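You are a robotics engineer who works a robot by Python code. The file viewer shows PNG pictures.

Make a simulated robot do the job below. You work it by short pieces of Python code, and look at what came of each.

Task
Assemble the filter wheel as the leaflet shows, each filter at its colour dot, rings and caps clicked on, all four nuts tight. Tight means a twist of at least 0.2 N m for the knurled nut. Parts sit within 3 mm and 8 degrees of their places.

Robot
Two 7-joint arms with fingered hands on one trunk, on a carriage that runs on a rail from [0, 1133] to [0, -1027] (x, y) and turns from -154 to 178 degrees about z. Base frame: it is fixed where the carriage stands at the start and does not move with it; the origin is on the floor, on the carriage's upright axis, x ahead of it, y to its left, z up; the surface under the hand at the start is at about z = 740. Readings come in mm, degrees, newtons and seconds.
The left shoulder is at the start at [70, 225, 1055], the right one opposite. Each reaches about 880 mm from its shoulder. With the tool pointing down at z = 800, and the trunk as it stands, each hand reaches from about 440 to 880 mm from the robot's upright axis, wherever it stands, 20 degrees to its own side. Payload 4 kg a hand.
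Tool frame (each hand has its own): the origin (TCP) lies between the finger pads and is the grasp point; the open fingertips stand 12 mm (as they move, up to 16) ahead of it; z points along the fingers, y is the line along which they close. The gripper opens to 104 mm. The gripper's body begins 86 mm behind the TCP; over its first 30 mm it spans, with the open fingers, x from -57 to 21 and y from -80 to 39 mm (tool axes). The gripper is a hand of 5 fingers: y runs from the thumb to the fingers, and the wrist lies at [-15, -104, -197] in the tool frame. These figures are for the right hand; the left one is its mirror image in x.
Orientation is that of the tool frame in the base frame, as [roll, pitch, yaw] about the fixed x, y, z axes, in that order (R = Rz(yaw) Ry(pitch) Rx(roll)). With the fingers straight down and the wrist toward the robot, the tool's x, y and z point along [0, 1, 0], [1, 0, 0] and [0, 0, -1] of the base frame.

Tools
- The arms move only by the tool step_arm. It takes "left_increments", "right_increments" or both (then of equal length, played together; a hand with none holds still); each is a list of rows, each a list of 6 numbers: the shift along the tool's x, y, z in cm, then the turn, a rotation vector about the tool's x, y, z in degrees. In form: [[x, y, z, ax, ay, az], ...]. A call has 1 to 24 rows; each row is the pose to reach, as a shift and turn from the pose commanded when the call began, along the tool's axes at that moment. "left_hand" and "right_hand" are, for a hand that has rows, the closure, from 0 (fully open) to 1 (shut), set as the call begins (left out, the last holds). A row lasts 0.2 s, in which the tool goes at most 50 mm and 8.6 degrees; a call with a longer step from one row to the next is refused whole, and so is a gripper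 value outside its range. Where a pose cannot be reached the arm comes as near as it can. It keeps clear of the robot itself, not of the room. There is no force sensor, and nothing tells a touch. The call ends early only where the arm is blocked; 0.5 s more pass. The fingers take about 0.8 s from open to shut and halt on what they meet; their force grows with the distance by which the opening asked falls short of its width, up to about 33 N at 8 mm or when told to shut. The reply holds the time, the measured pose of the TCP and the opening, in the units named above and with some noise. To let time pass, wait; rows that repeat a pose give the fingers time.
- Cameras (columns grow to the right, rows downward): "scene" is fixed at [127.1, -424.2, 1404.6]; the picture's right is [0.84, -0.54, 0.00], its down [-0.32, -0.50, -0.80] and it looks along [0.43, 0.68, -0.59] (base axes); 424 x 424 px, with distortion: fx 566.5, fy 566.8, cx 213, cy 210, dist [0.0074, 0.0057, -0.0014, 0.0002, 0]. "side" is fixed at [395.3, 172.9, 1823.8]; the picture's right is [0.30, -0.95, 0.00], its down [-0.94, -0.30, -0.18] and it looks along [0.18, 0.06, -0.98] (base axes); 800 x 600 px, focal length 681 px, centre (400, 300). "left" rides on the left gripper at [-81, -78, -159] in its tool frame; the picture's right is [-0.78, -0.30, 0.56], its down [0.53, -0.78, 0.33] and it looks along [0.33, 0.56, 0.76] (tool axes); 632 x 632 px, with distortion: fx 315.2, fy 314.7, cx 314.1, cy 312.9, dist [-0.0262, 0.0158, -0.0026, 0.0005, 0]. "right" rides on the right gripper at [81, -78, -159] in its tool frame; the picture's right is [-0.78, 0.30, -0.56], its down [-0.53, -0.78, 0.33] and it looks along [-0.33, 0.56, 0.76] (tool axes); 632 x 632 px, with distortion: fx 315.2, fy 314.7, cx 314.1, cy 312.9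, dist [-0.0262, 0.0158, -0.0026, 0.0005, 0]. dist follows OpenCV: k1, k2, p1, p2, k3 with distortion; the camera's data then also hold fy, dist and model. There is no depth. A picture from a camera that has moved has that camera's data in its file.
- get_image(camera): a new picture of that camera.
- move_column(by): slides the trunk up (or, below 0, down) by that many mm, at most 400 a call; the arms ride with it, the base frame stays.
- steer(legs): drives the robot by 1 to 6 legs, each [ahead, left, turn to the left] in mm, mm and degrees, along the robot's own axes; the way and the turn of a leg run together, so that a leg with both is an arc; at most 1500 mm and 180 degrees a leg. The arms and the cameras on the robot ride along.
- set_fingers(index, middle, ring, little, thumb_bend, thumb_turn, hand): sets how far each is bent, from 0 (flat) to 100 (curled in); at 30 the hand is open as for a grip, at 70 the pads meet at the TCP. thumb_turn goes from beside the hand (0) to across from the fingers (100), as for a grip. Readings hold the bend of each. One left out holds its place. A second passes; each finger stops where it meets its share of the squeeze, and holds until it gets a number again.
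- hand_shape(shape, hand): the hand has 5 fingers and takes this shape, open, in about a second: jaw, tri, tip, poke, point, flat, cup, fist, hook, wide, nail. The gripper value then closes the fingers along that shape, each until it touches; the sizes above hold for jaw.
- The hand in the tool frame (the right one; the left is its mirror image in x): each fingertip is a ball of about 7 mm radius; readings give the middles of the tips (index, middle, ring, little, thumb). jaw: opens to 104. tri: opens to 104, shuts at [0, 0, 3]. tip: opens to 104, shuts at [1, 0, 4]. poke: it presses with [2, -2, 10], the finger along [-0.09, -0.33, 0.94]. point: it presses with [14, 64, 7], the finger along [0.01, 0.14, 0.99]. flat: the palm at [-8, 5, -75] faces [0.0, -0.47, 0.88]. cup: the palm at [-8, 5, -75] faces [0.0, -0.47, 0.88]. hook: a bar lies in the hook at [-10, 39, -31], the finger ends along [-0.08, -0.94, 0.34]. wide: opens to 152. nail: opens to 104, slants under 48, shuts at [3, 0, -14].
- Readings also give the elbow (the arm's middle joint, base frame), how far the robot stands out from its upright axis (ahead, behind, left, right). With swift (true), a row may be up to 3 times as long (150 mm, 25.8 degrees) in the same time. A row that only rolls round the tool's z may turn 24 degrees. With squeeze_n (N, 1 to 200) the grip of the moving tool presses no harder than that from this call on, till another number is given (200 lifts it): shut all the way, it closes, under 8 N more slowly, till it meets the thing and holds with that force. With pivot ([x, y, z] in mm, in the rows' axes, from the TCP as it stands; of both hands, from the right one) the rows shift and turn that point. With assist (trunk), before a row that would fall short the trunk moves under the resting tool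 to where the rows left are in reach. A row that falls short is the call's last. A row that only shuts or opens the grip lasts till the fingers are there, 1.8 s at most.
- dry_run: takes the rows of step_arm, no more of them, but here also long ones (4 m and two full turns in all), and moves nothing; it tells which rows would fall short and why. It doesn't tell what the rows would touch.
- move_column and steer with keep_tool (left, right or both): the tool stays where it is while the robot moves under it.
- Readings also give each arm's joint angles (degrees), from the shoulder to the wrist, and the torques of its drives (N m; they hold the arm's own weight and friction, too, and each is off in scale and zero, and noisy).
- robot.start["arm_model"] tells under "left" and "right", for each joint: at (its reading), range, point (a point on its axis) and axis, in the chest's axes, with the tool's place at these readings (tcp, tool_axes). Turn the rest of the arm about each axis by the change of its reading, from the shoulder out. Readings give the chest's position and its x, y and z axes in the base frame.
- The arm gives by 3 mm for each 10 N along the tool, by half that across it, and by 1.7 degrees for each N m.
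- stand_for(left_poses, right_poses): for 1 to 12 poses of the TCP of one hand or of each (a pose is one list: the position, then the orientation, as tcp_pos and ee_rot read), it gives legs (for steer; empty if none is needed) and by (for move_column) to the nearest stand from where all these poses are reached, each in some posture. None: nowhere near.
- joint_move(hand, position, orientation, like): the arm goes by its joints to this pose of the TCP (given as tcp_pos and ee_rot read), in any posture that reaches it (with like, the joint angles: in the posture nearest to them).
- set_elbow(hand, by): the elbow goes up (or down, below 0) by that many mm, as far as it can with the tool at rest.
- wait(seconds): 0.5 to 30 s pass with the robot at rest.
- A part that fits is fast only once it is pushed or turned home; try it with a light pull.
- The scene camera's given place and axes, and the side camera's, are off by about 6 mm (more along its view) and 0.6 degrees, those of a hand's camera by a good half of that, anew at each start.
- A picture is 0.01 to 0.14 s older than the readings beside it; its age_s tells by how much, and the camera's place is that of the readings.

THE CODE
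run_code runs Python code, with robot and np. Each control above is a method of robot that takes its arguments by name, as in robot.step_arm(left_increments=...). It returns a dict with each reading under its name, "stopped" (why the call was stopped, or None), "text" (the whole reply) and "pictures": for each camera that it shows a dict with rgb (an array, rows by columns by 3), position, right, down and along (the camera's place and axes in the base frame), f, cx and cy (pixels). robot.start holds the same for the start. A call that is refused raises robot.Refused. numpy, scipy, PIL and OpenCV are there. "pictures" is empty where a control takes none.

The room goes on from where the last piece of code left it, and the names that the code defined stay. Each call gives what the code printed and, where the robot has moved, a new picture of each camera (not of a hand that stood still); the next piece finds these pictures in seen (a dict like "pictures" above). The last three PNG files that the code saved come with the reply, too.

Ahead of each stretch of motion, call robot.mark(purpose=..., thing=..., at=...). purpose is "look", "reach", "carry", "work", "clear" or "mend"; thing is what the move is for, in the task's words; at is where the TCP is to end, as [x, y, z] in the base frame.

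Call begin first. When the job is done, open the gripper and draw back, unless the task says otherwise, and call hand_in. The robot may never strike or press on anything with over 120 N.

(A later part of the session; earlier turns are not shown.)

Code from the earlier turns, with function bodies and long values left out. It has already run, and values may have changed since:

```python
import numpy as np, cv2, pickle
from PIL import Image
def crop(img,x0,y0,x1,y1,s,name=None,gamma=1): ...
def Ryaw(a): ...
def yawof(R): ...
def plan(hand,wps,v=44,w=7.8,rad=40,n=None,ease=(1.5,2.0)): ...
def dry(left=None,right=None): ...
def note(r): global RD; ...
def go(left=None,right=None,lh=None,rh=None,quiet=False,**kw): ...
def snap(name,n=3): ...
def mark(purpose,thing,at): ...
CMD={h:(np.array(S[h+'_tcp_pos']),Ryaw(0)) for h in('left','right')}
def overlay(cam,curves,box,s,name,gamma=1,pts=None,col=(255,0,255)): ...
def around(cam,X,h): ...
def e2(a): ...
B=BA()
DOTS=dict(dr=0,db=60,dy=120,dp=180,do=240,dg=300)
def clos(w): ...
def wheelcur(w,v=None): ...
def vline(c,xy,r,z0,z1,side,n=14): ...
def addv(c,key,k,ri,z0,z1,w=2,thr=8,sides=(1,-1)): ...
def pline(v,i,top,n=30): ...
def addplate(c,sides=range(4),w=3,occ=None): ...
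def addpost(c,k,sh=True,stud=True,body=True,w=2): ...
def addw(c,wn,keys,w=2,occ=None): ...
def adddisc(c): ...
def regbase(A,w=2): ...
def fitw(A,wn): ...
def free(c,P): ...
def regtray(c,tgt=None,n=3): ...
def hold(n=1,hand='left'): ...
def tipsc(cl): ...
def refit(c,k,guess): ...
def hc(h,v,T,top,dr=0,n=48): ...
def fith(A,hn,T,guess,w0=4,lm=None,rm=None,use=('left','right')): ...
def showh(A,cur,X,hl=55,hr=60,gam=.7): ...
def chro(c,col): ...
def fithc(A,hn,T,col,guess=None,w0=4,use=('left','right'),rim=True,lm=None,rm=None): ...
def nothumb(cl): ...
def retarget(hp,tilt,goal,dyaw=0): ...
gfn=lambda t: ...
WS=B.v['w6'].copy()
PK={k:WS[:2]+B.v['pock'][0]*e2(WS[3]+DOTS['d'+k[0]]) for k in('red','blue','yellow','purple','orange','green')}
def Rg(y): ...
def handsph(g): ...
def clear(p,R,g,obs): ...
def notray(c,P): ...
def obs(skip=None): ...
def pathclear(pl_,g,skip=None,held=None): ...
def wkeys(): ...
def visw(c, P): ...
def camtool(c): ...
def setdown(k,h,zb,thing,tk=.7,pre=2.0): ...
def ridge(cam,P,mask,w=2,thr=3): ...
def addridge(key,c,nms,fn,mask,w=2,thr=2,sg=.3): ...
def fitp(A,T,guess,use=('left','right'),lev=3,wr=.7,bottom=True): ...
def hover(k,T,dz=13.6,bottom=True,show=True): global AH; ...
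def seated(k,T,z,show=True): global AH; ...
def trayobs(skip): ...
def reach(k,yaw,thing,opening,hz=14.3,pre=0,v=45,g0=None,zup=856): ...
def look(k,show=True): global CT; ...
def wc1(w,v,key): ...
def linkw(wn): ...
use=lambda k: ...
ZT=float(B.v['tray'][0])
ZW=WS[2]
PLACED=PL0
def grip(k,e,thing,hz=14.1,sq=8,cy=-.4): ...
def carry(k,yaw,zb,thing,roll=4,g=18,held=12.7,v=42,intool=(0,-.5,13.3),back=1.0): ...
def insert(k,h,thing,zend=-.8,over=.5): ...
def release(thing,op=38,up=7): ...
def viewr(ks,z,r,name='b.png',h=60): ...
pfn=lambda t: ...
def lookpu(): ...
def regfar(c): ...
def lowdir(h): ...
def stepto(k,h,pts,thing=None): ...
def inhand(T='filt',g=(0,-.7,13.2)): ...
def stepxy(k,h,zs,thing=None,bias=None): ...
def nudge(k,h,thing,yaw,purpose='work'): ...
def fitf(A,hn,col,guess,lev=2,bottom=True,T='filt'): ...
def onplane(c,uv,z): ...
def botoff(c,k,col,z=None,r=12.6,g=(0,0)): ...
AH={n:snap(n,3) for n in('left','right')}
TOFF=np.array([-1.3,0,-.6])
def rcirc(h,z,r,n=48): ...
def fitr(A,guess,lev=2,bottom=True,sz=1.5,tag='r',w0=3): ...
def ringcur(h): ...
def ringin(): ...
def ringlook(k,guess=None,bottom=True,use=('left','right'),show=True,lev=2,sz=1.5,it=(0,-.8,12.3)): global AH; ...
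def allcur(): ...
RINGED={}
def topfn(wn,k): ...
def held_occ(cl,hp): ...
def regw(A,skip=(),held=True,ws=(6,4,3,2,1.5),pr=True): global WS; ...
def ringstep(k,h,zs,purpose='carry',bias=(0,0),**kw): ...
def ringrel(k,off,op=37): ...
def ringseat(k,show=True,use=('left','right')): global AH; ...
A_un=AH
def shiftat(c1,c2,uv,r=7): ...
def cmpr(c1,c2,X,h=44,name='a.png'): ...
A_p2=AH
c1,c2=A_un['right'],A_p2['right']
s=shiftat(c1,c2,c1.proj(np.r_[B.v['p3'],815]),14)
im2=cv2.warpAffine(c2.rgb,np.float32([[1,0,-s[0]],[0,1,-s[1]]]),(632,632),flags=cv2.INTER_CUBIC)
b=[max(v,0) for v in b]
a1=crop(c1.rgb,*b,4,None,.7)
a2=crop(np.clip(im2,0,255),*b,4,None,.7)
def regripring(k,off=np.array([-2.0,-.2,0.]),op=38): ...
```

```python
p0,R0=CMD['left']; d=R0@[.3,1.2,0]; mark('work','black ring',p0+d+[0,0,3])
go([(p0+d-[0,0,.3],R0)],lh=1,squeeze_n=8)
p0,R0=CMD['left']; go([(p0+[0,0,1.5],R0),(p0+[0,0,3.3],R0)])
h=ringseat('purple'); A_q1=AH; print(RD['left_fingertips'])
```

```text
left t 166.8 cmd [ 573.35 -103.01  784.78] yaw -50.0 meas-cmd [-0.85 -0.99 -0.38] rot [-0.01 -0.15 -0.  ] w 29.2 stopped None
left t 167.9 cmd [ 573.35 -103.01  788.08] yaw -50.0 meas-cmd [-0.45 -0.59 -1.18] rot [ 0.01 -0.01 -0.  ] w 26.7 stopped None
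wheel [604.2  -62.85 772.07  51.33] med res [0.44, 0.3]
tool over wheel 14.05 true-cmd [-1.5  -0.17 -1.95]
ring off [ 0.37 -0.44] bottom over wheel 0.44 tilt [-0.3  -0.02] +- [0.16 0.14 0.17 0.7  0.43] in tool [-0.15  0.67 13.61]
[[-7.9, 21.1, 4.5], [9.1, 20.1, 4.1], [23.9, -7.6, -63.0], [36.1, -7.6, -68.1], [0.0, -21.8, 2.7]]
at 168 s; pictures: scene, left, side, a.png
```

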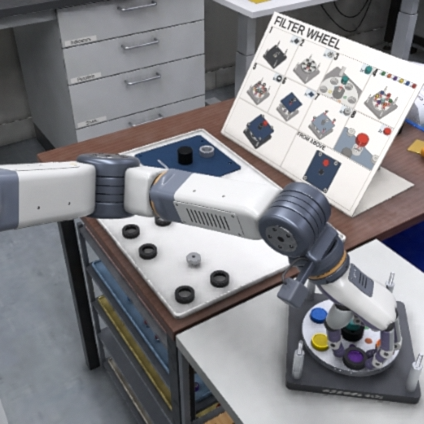

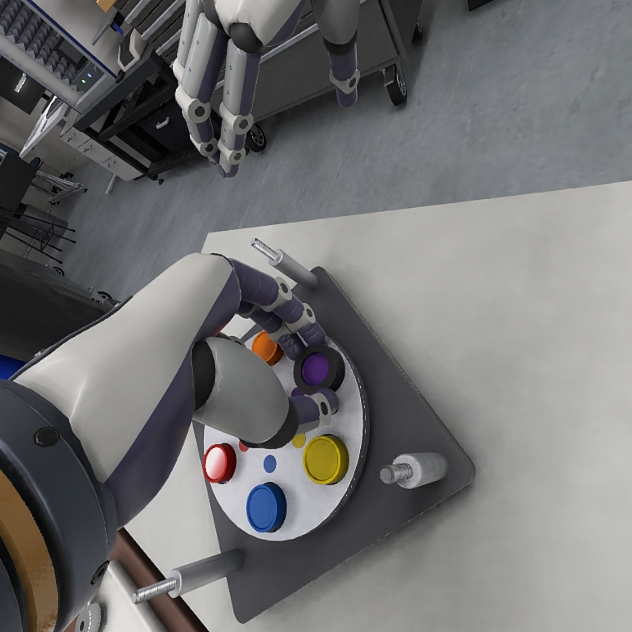

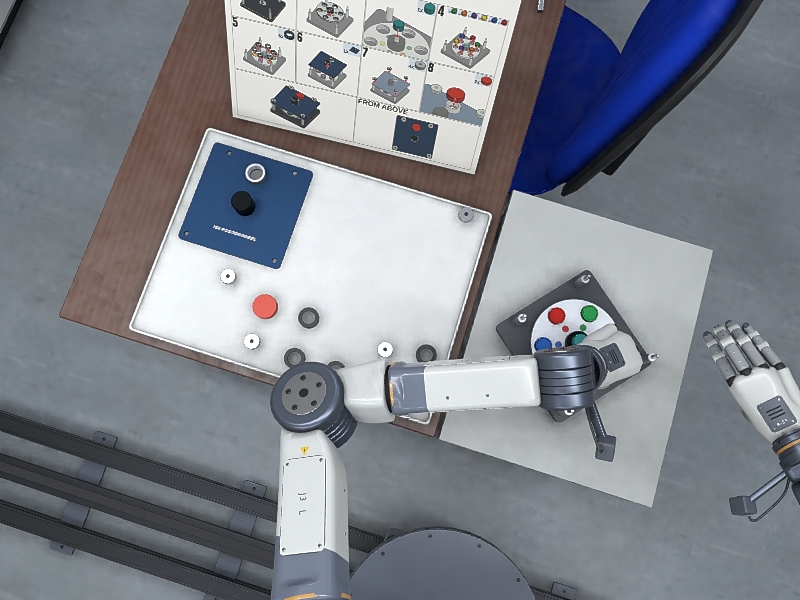

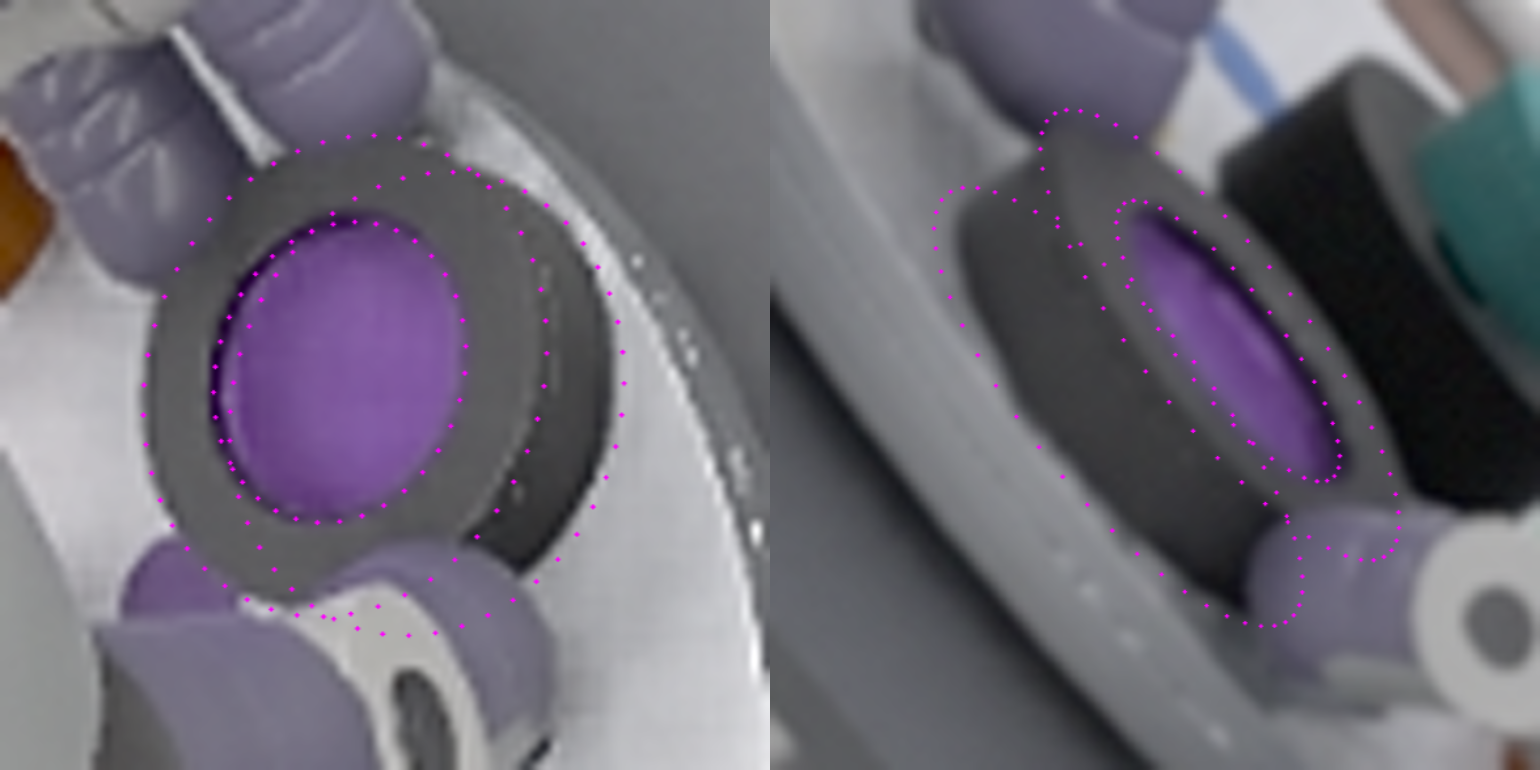

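```python
p0,R0=CMD['left']; mark('work','black ring',p0+[0,0,2.5]); go([(p0+[0,0,2.5],R0)])
h=ringseat('purple'); A_q2=AH; print(RD['left_fingertips'])
```

```text
left t 168.5 cmd [ 573.35 -103.01  790.58] yaw -50.0 meas-cmd [ 0.15  0.71 -2.38] rot [ 0.01 -0.01 -0.  ] w 26.6 stopped None
wheel [605.06 -62.75 772.09  52.14] med res [0.79, 0.9]
tool over wheel 17.30 true-cmd [-1.27 -0.19 -1.2 ]
ring off [ 0.27 -0.16] bottom over wheel 1.42 tilt [-0.71 -0.39] +- [0.17 0.15 0.17 0.72 0.46] in tool [ 0.69  1.39 15.88]
[[-8.4, 20.0, 4.1], [9.1, 20.1, 4.1], [25.4, -6.3, -64.0], [37.4, -5.4, -70.5], [0.0, -21.8, 2.7]]
at 169 s; pictures: scene, side, a.png
```

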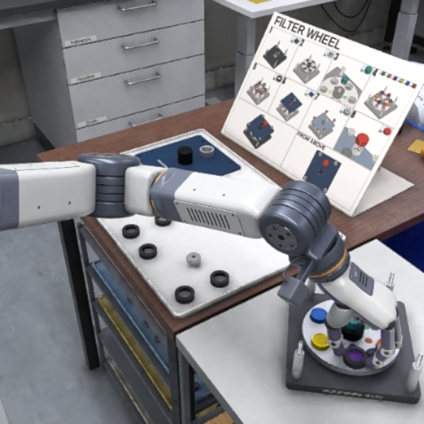

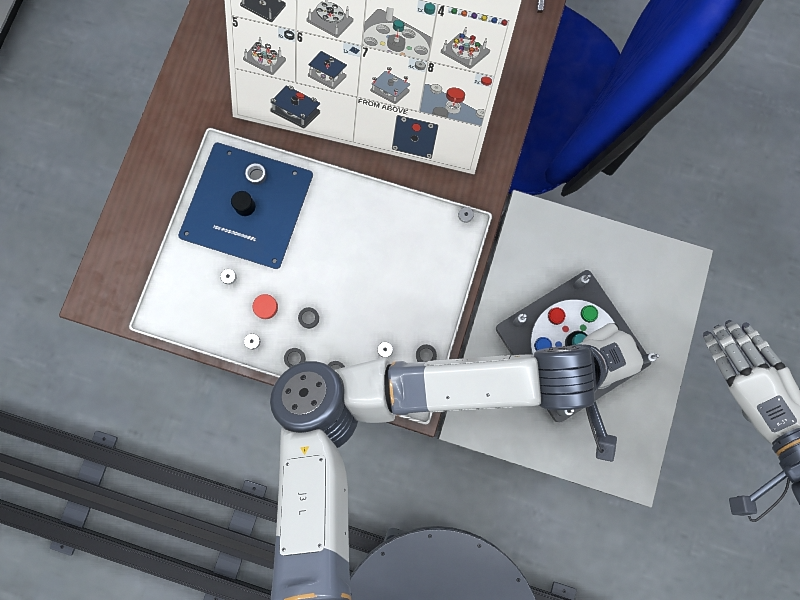

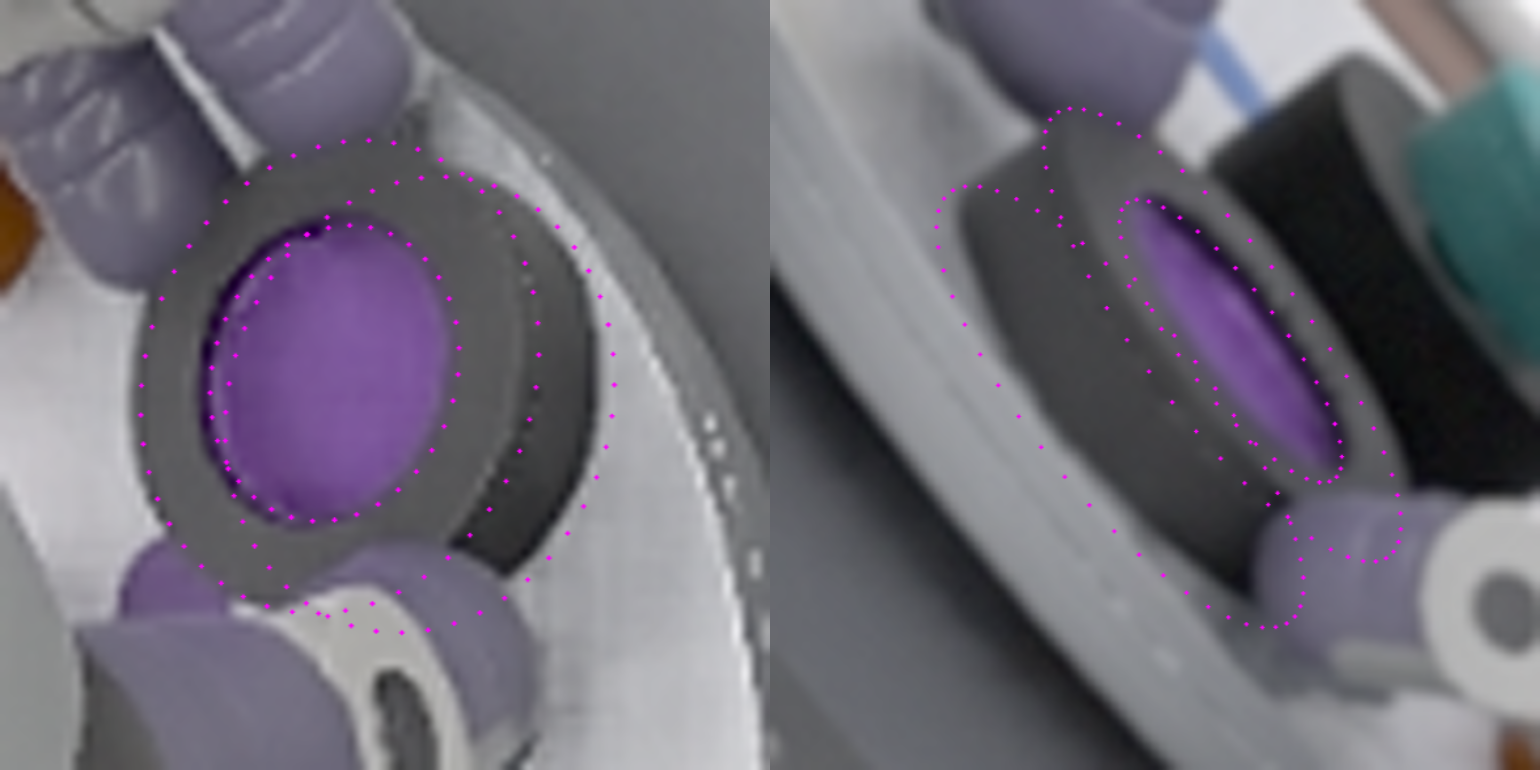

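```python
def reach2(k,yaw,thing,op0,opening,hz,zup=856,v=45):
    """leave the wheel with a small opening (op0), open wider on the way"""
    p0,R0=CMD['left']; y0=yawof(R0); tgt=np.r_[B.v[k],ZT+hz]-TOFF+Ryaw(yaw)@[0,.8,0]
    print('tray clearance',clear(tgt+TOFF,Ryaw(yaw),opening/2+8,trayobs(k)))
    f=np.clip((85-p0[1])/(tgt[1]-p0[1]),.05,.9); mid=p0+(tgt-p0)*f; mid[2]=zup
    w=[(np.r_[p0[:2],zup+2],Ryaw(y0)),(mid,Ryaw(y0+(yaw-y0)*f)),(np.r_[tgt[:2],815],Ryaw(yaw)),(tgt,Ryaw(yaw))]
    pl_=[(p0-[0,0,1.5],R0)]+plan('left',w,v=v,rad=[28,50,32],ease=(2.5,3.5))
    if len(pl_)>24: pl_=[(p0-[0,0,1.5],R0)]+plan('left',w,v=49,w=8.5,rad=[28,50,32],ease=(2,2.5))
    t=dry(pl_); print(len(pl_),t[:200] if 'short' in t else ''); assert 'short' not in t
    mark('reach',thing,tgt); go(pl_,lh=clos(opening)); return look(k)
TOFF=np.array([-1.5,.4,-1.0])
print(clear(CMD['left'][0]+[-1.3,0,-4],CMD['left'][1],29,obs('purple')))
e=reach2('R1',-40,'black ring',42,42,13.3)
WS[3]=51
Ar={'right':snap('right')}; regw(Ar); c=B.setc(Ar['right']); overlay(c,allcur()[:14],(40,0,290,245),4,'b.png',.8);
```

```text
(np.float64(3.9), 'yellow')
tray clearance (np.float64(23.0), 'R3')
17 
left t 172.3 cmd [521.2  349.07 758.83] yaw -40.0 meas-cmd [ 0.1  -0.27 -0.13] rot [ 0.  -0.   0.1] w 41.9 stopped None
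true-cmd [-1.18  0.11 -1.05] part in tool [ 0.04 -1.23 13.25] [[-8.4, 28.5, 4.1], [8.8, 29.2, 3.9]] [0.1, -29.8, 3.5]
wheel [604.45 -63.07 772.07  51.45] med res [0.43]
at 172 s; pictures: scene, left, side, a.png, b.png
```

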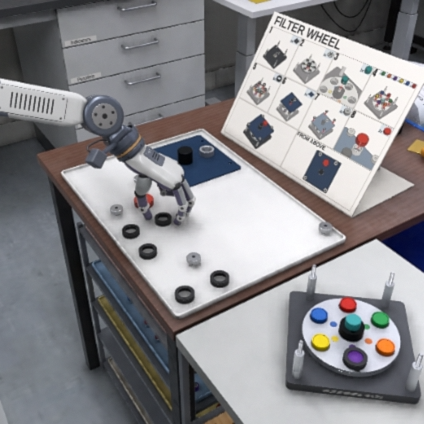

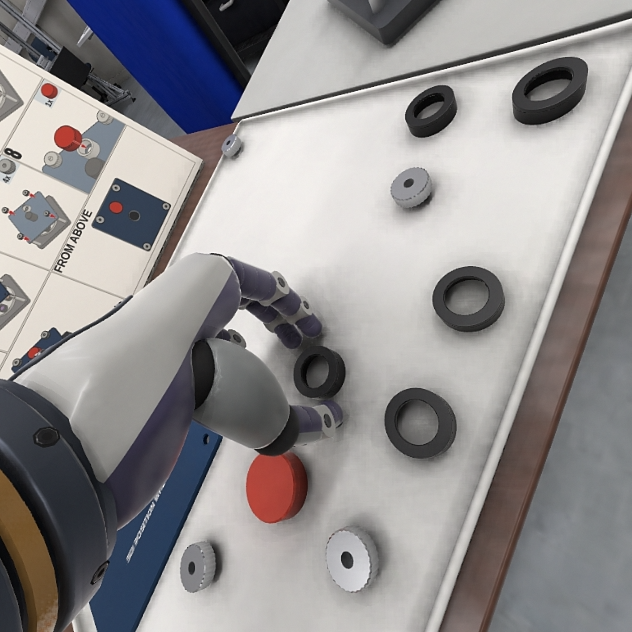

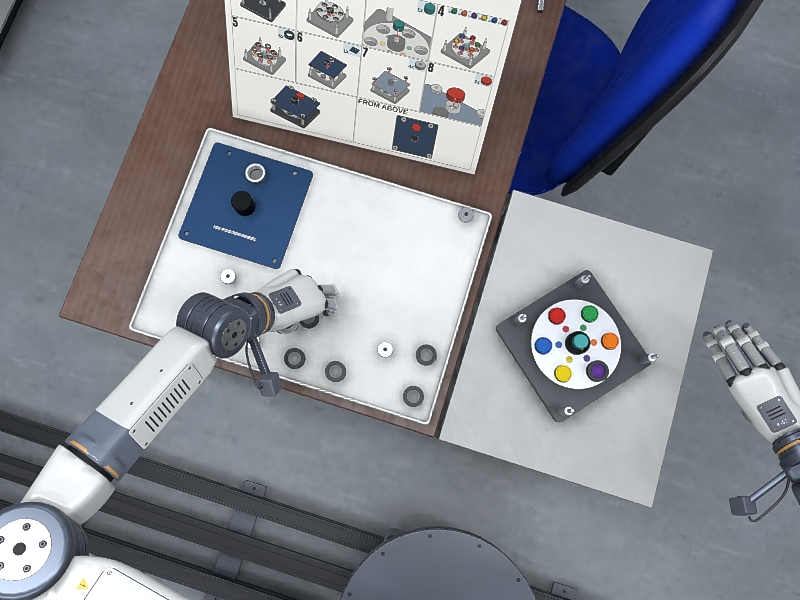

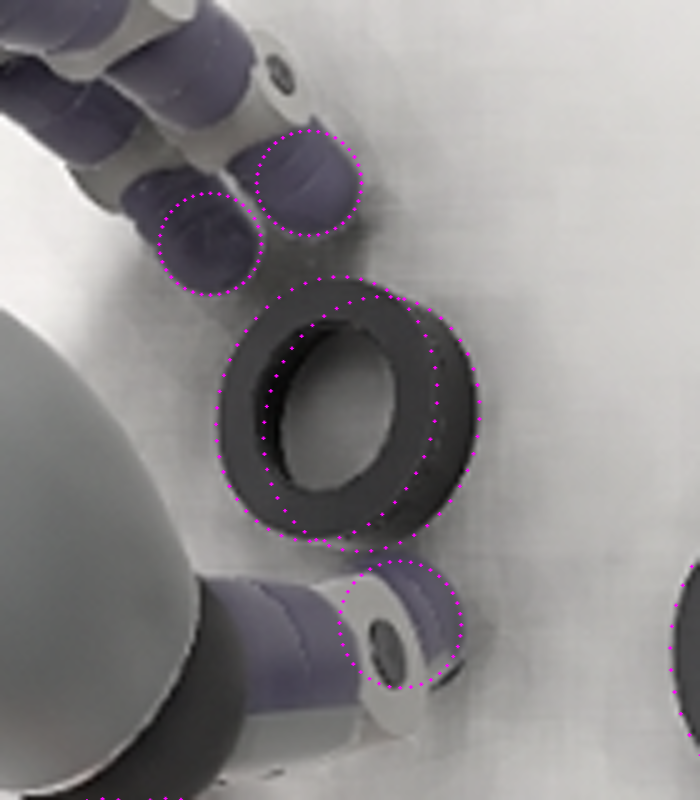

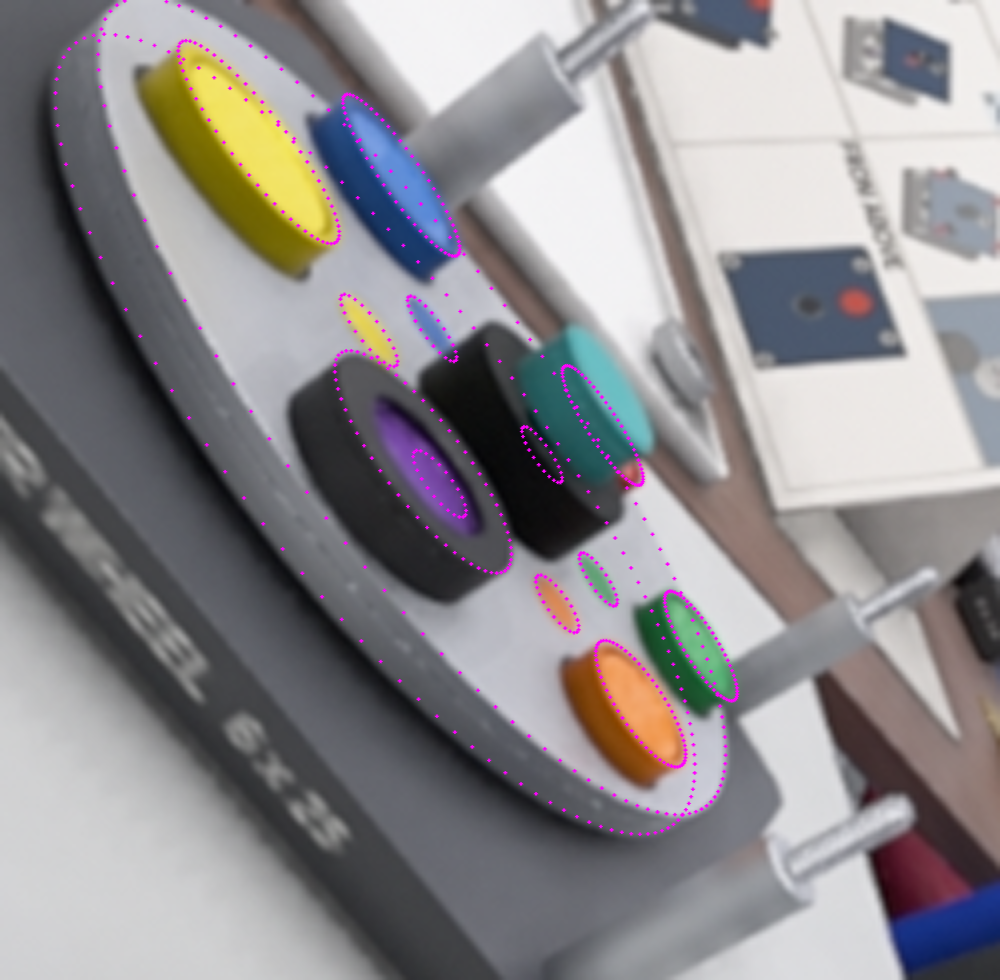

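```python
B.par('rtop',[16.3,11.2],[.2,.3]); PLACED['purple']=(16.6,783.3)
grip('R1',e,'black ring',hz=12.7,sq=8,cy=-.7)
it=ringin(); assert 11.3<it[2]<13.6 and abs(it[0])<2
BOFF=np.array([-2.2,.2,.3])
carry('orange',-40,ZW+11,'black ring',roll=-.01,intool=it,back=0,v=38,g=22,held=16.6)
h=ringlook('orange',it=it)
```

```text
corr [-0.38  0.37 -0.55]
left t 173.6 cmd [520.82 349.43 758.28] yaw -40.0 meas-cmd [ 0.28 -0.63  0.72] rot [ 0.  -0.   0.1] w 27.2 stopped None
[[-8.8, 19.2, 4.3], [9.0, 21.7, 4.9]] [-0.1, -20.6, 3.0]
height over tray 13.55 old place in tool [ 0.22 -1.1  13.56]
in hand [ 0.38  0.36 12.42] tilt [ 0.62 -0.21]
18 (np.float64(8.4), 'hub') 
left t 177.7 cmd [ 625.11 -111.65  795.2 ] yaw -40.0 meas-cmd [-1.71 -0.25 -0.9 ] rot [-0.06 -0.08  0.1 ] w 27.3 stopped None
wheel [604.18 -63.3  772.07  51.33] med res [0.48, 0.4]
tool over wheel 21.83 true-cmd [-1.71 -0.51 -1.29]
ring off [ 0.78 -0.38] bottom over wheel 9.41 tilt [-0.17 -0.1 ] +- [0.17 0.12 0.17 0.57 0.46] in tool [ 0.37  0.22 12.42]
at 178 s; pictures: scene, left, side, a.png
```

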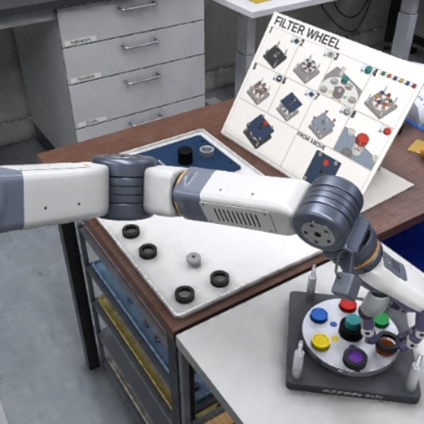

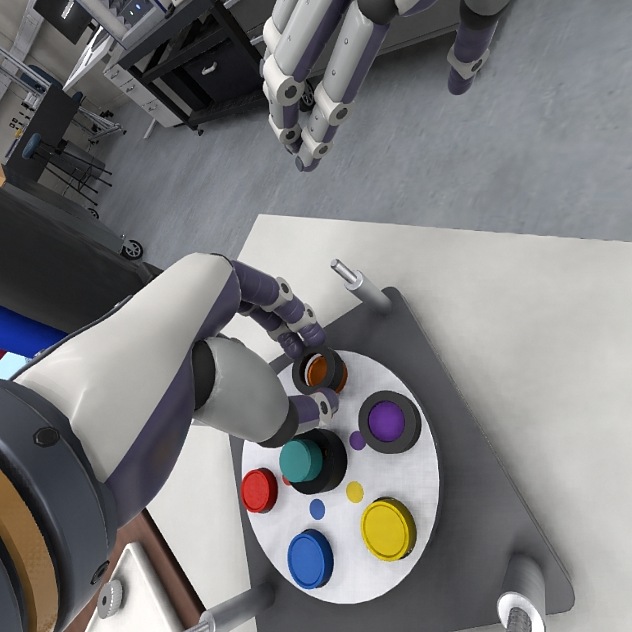

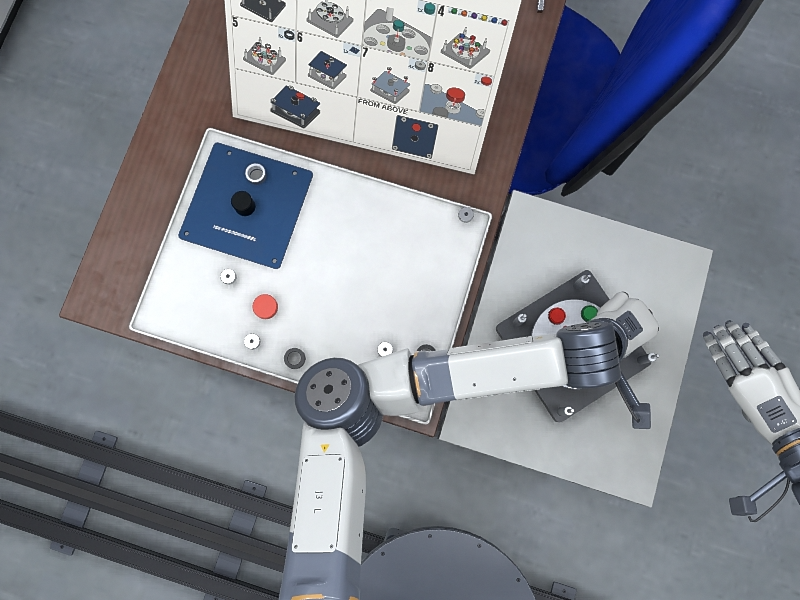

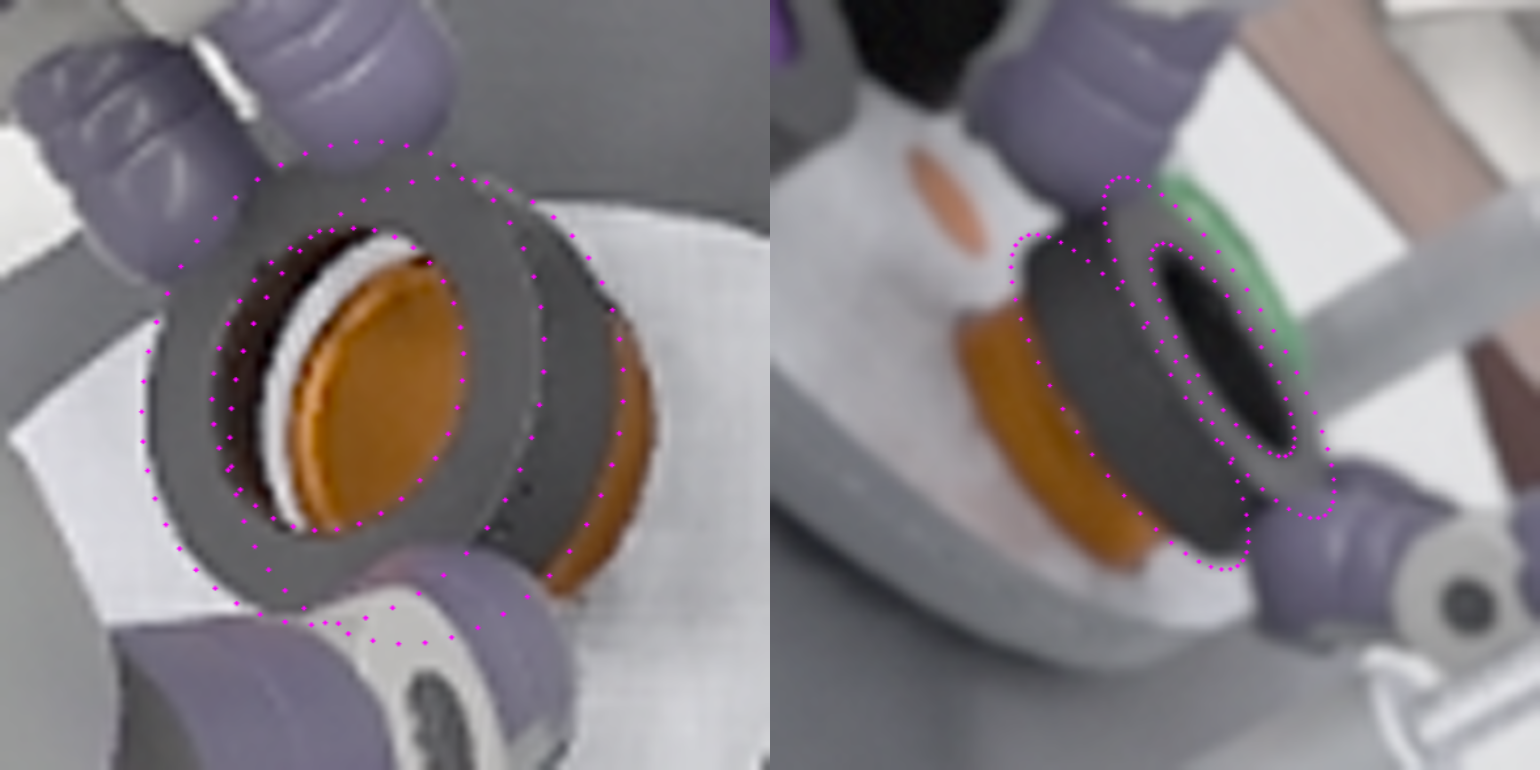

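```python
ringstep('orange',h,[9.0,6.5,3,0,-3.0],purpose='work',bias=(.1,-.3))
RINGED['orange']=1; PLACED['orange']=(16.6,783.3)
h=ringseat('orange'); A0=AH
```

```text
left t 178.9 cmd [ 624.43 -111.57  782.79] yaw -40.0 meas-cmd [-0.93 -0.13  2.11] rot [-0.2 -0.1  0. ] w 27.2 stopped None
wheel [604.21 -63.28 772.07  51.46] med res [0.44, 0.46]
tool over wheel 12.34 true-cmd [-1.03 -0.07  1.63]
ring off [0.87 0.17] bottom over wheel 0.60 tilt [-0.19 -0.36] +- [0.18 0.13 0.19 0.66 0.48] in tool [ 0.6   0.29 11.74]
at 179 s; pictures: scene, left, side, a.png
```

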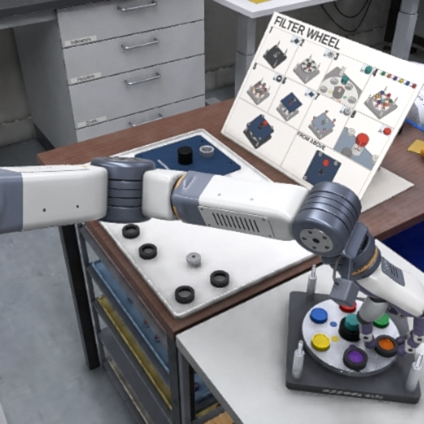

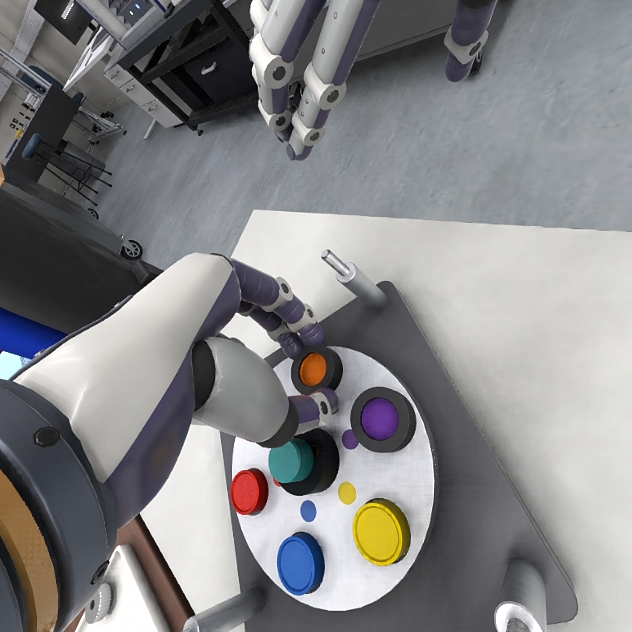

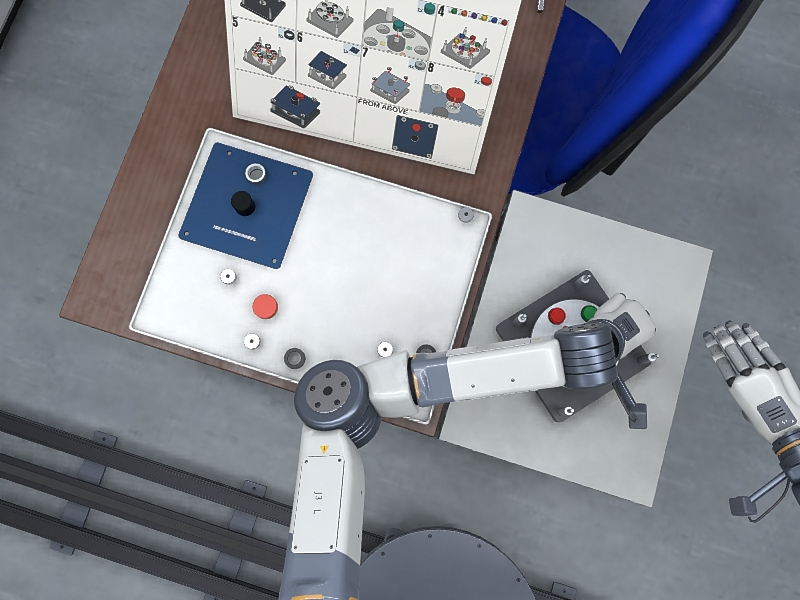

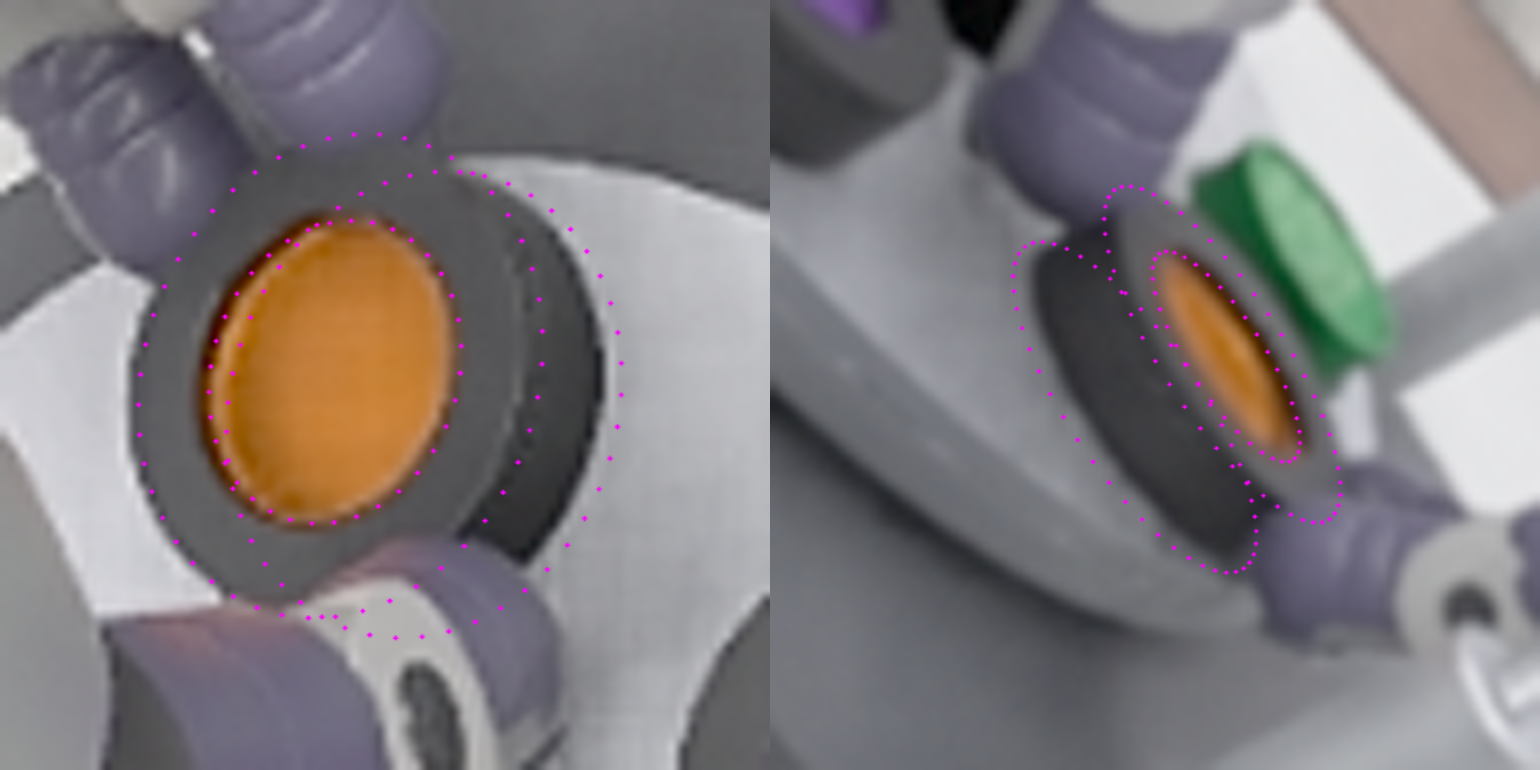

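```python
p0,R0=CMD['left']; mark('work','black ring',p0+[0,0,7]); go([(p0+[0,0,3.5],R0),(p0+[0,0,7],R0)])
h=ringseat('orange')
```

```text
left t 179.6 cmd [ 624.43 -111.57  789.79] yaw -40.0 meas-cmd [-2.03 -1.83 -4.09] rot [ 0.08 -0.07  0.1 ] w 26.7 stopped None
wheel [604.15 -63.29 772.07  51.52] med res [0.52, 0.47]
tool over wheel 14.08 true-cmd [-1.65 -0.21 -3.63]
ring off [0.43 0.15] bottom over wheel 0.24 tilt [-0.39 -0.16] +- [0.17 0.13 0.19 0.65 0.48] in tool [ 0.8   0.42 13.84]
at 180 s; pictures: scene, side, a.png
```

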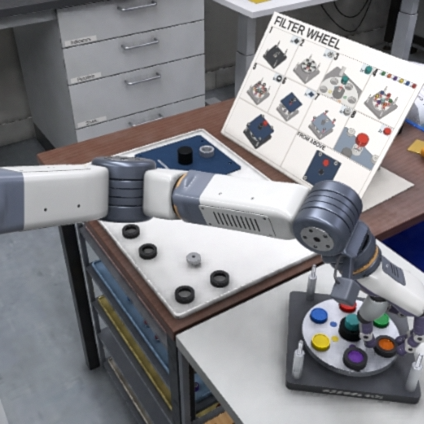

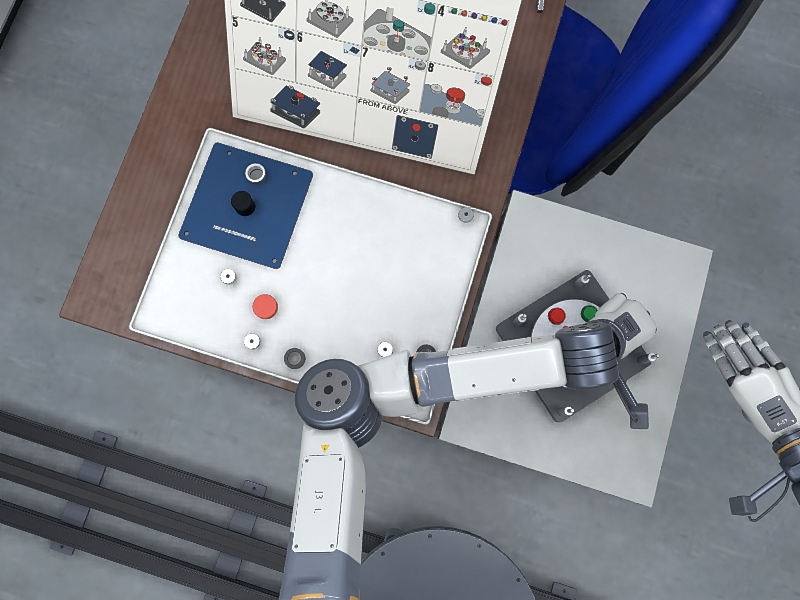

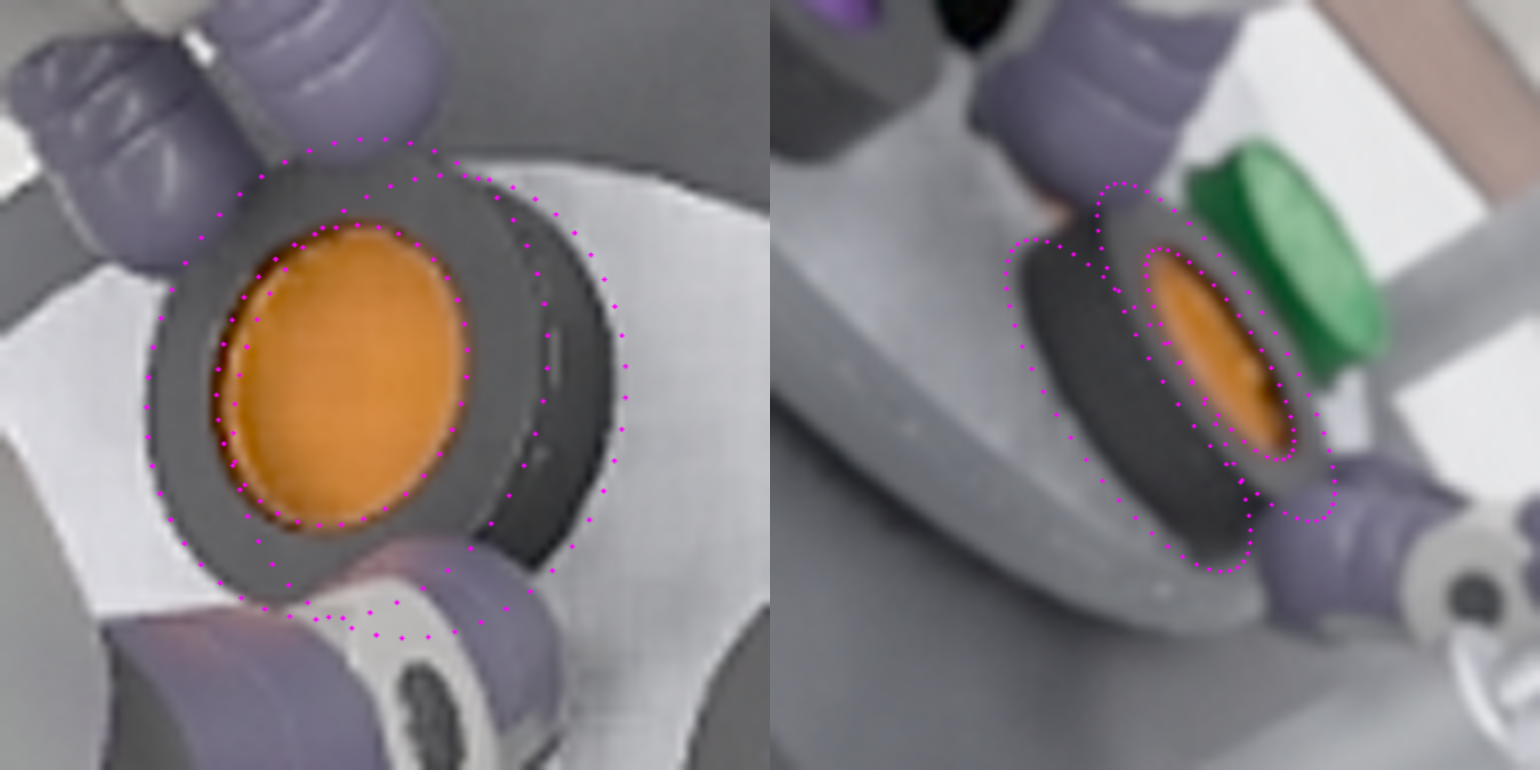

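```python
def reach2(k,yaw,thing,opening,hz,zup=856,v=45,dn=2.5):
    p0,R0=CMD['left']; y0=yawof(R0); tgt=np.r_[B.v[k],ZT+hz]-TOFF+Ryaw(yaw)@[0,.6,0]
    print('tray clearance',clear(tgt+TOFF,Ryaw(yaw),opening/2+8,trayobs(k)))
    f=np.clip((85-p0[1])/(tgt[1]-p0[1]),.05,.9); mid=p0+(tgt-p0)*f; mid[2]=zup
    w=[(np.r_[p0[:2],zup+2],Ryaw(y0)),(mid,Ryaw(y0+(yaw-y0)*f)),(np.r_[tgt[:2],815],Ryaw(yaw)),(tgt,Ryaw(yaw))]
    pre=[(p0-[0,0,dn],R0)] if dn else []
    pl_=pre+plan('left',w,v=v,rad=[28,50,32],ease=(2.5,3.5))
    if len(pl_)>24: pl_=pre+plan('left',w,v=49,w=8.5,rad=[28,50,32],ease=(2,2.5))
    t=dry(pl_); print(len(pl_),t[:200] if 'short' in t else ''); assert 'short' not in t
    mark('reach',thing,tgt); go(pl_,lh=clos(opening)); return look(k)
p,R=camtool(AH['left']); print(clear(p,R,29,obs('orange')))
e=reach2('R5',-18,'black ring',42,13.0)
```

```text
(np.float64(2.0), 'hub')
tray clearance (np.float64(10.4), 'rim')
13 
left t 182.6 cmd [520.96 153.32 758.53] yaw -18.0 meas-cmd [-0.06 -0.52 -1.33] rot [ 0.03 -0.22 -0.1 ] w 42.0 stopped None
true-cmd [-0.45 -0.08 -1.39] part in tool [ 0.11 -1.81 12.6 ] [[-9.4, 27.9, 3.9], [8.1, 30.0, 4.1]] [-0.2, -28.9, 2.3]
at 183 s; pictures: scene, left, side, a.png
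```

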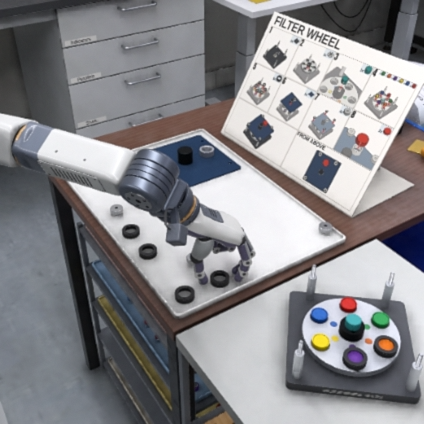

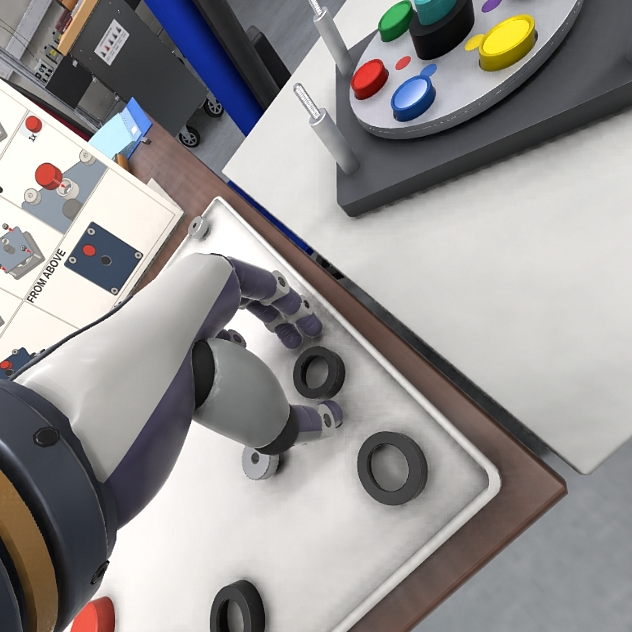

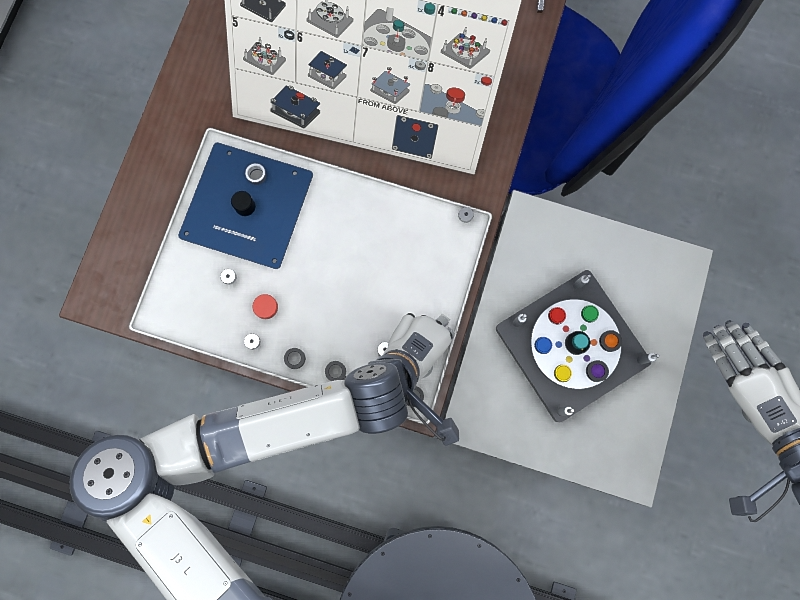

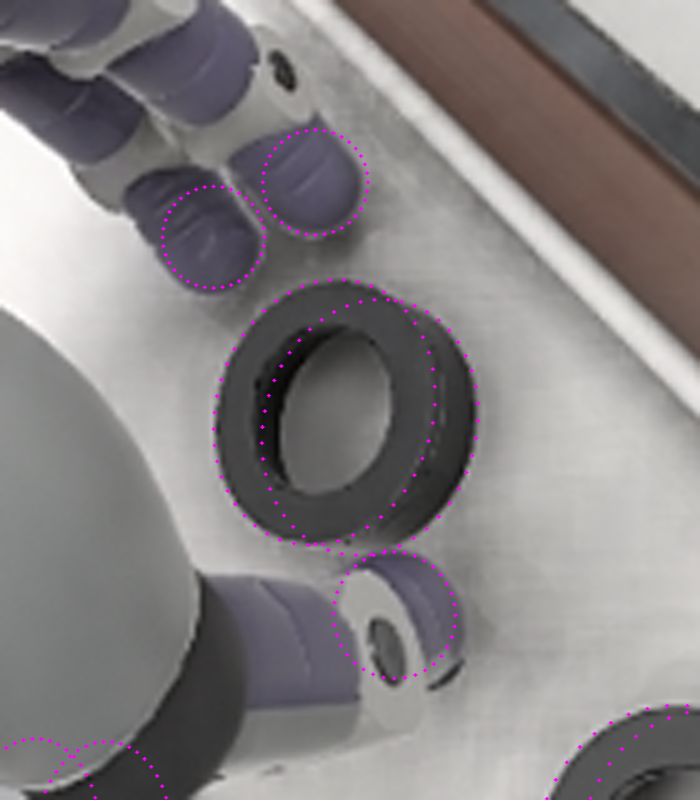

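```python
grip('R5',e,'black ring',hz=12.9,sq=8,cy=-.2)
it=ringin(); assert 11.3<it[2]<13.6 and abs(it[0])<2
BOFF=np.array([-1.7,-.2,-.5])
carry('green',-48,ZW+11.3,'black ring',roll=-.01,intool=it,back=0,v=36,g=22,held=16.6)
h=ringlook('green',it=it)
```

```text
corr [-1.5  0.6  0.3]
left t 183.4 cmd [519.46 153.91 758.83] yaw -18.0 meas-cmd [-1.46  0.19  0.17] rot [ 0.03 -0.22 -0.1 ] w 29.8 stopped None
[[-7.2, 22.3, 4.3], [7.6, 20.4, 4.2]] [0.1, -23.9, 2.9]
height over tray 12.79 old place in tool [-0.42  0.19 12.79]
in hand [-0.65 -0.54 12.34] tilt [ 0.1  -0.28]
13 (np.float64(11.9), 'hub') 
left t 186.5 cmd [658.04 -70.7  796.22] yaw -48.0 meas-cmd [-2.44 -0.7  -2.32] rot [-0.   -0.15  0.2 ] w 26.5 stopped None
wheel [604.34 -63.23 772.08  50.91] med res [0.27, 0.5]
tool over wheel 21.66 true-cmd [-1.65 -0.05 -2.48]
ring off [0.35 0.05] bottom over wheel 9.71 tilt [-0.14 -0.36] +- [0.25 0.18 0.2  0.75 0.72] in tool [-0.78  0.14 11.95]
at 186 s; pictures: scene, left, side, a.png
```

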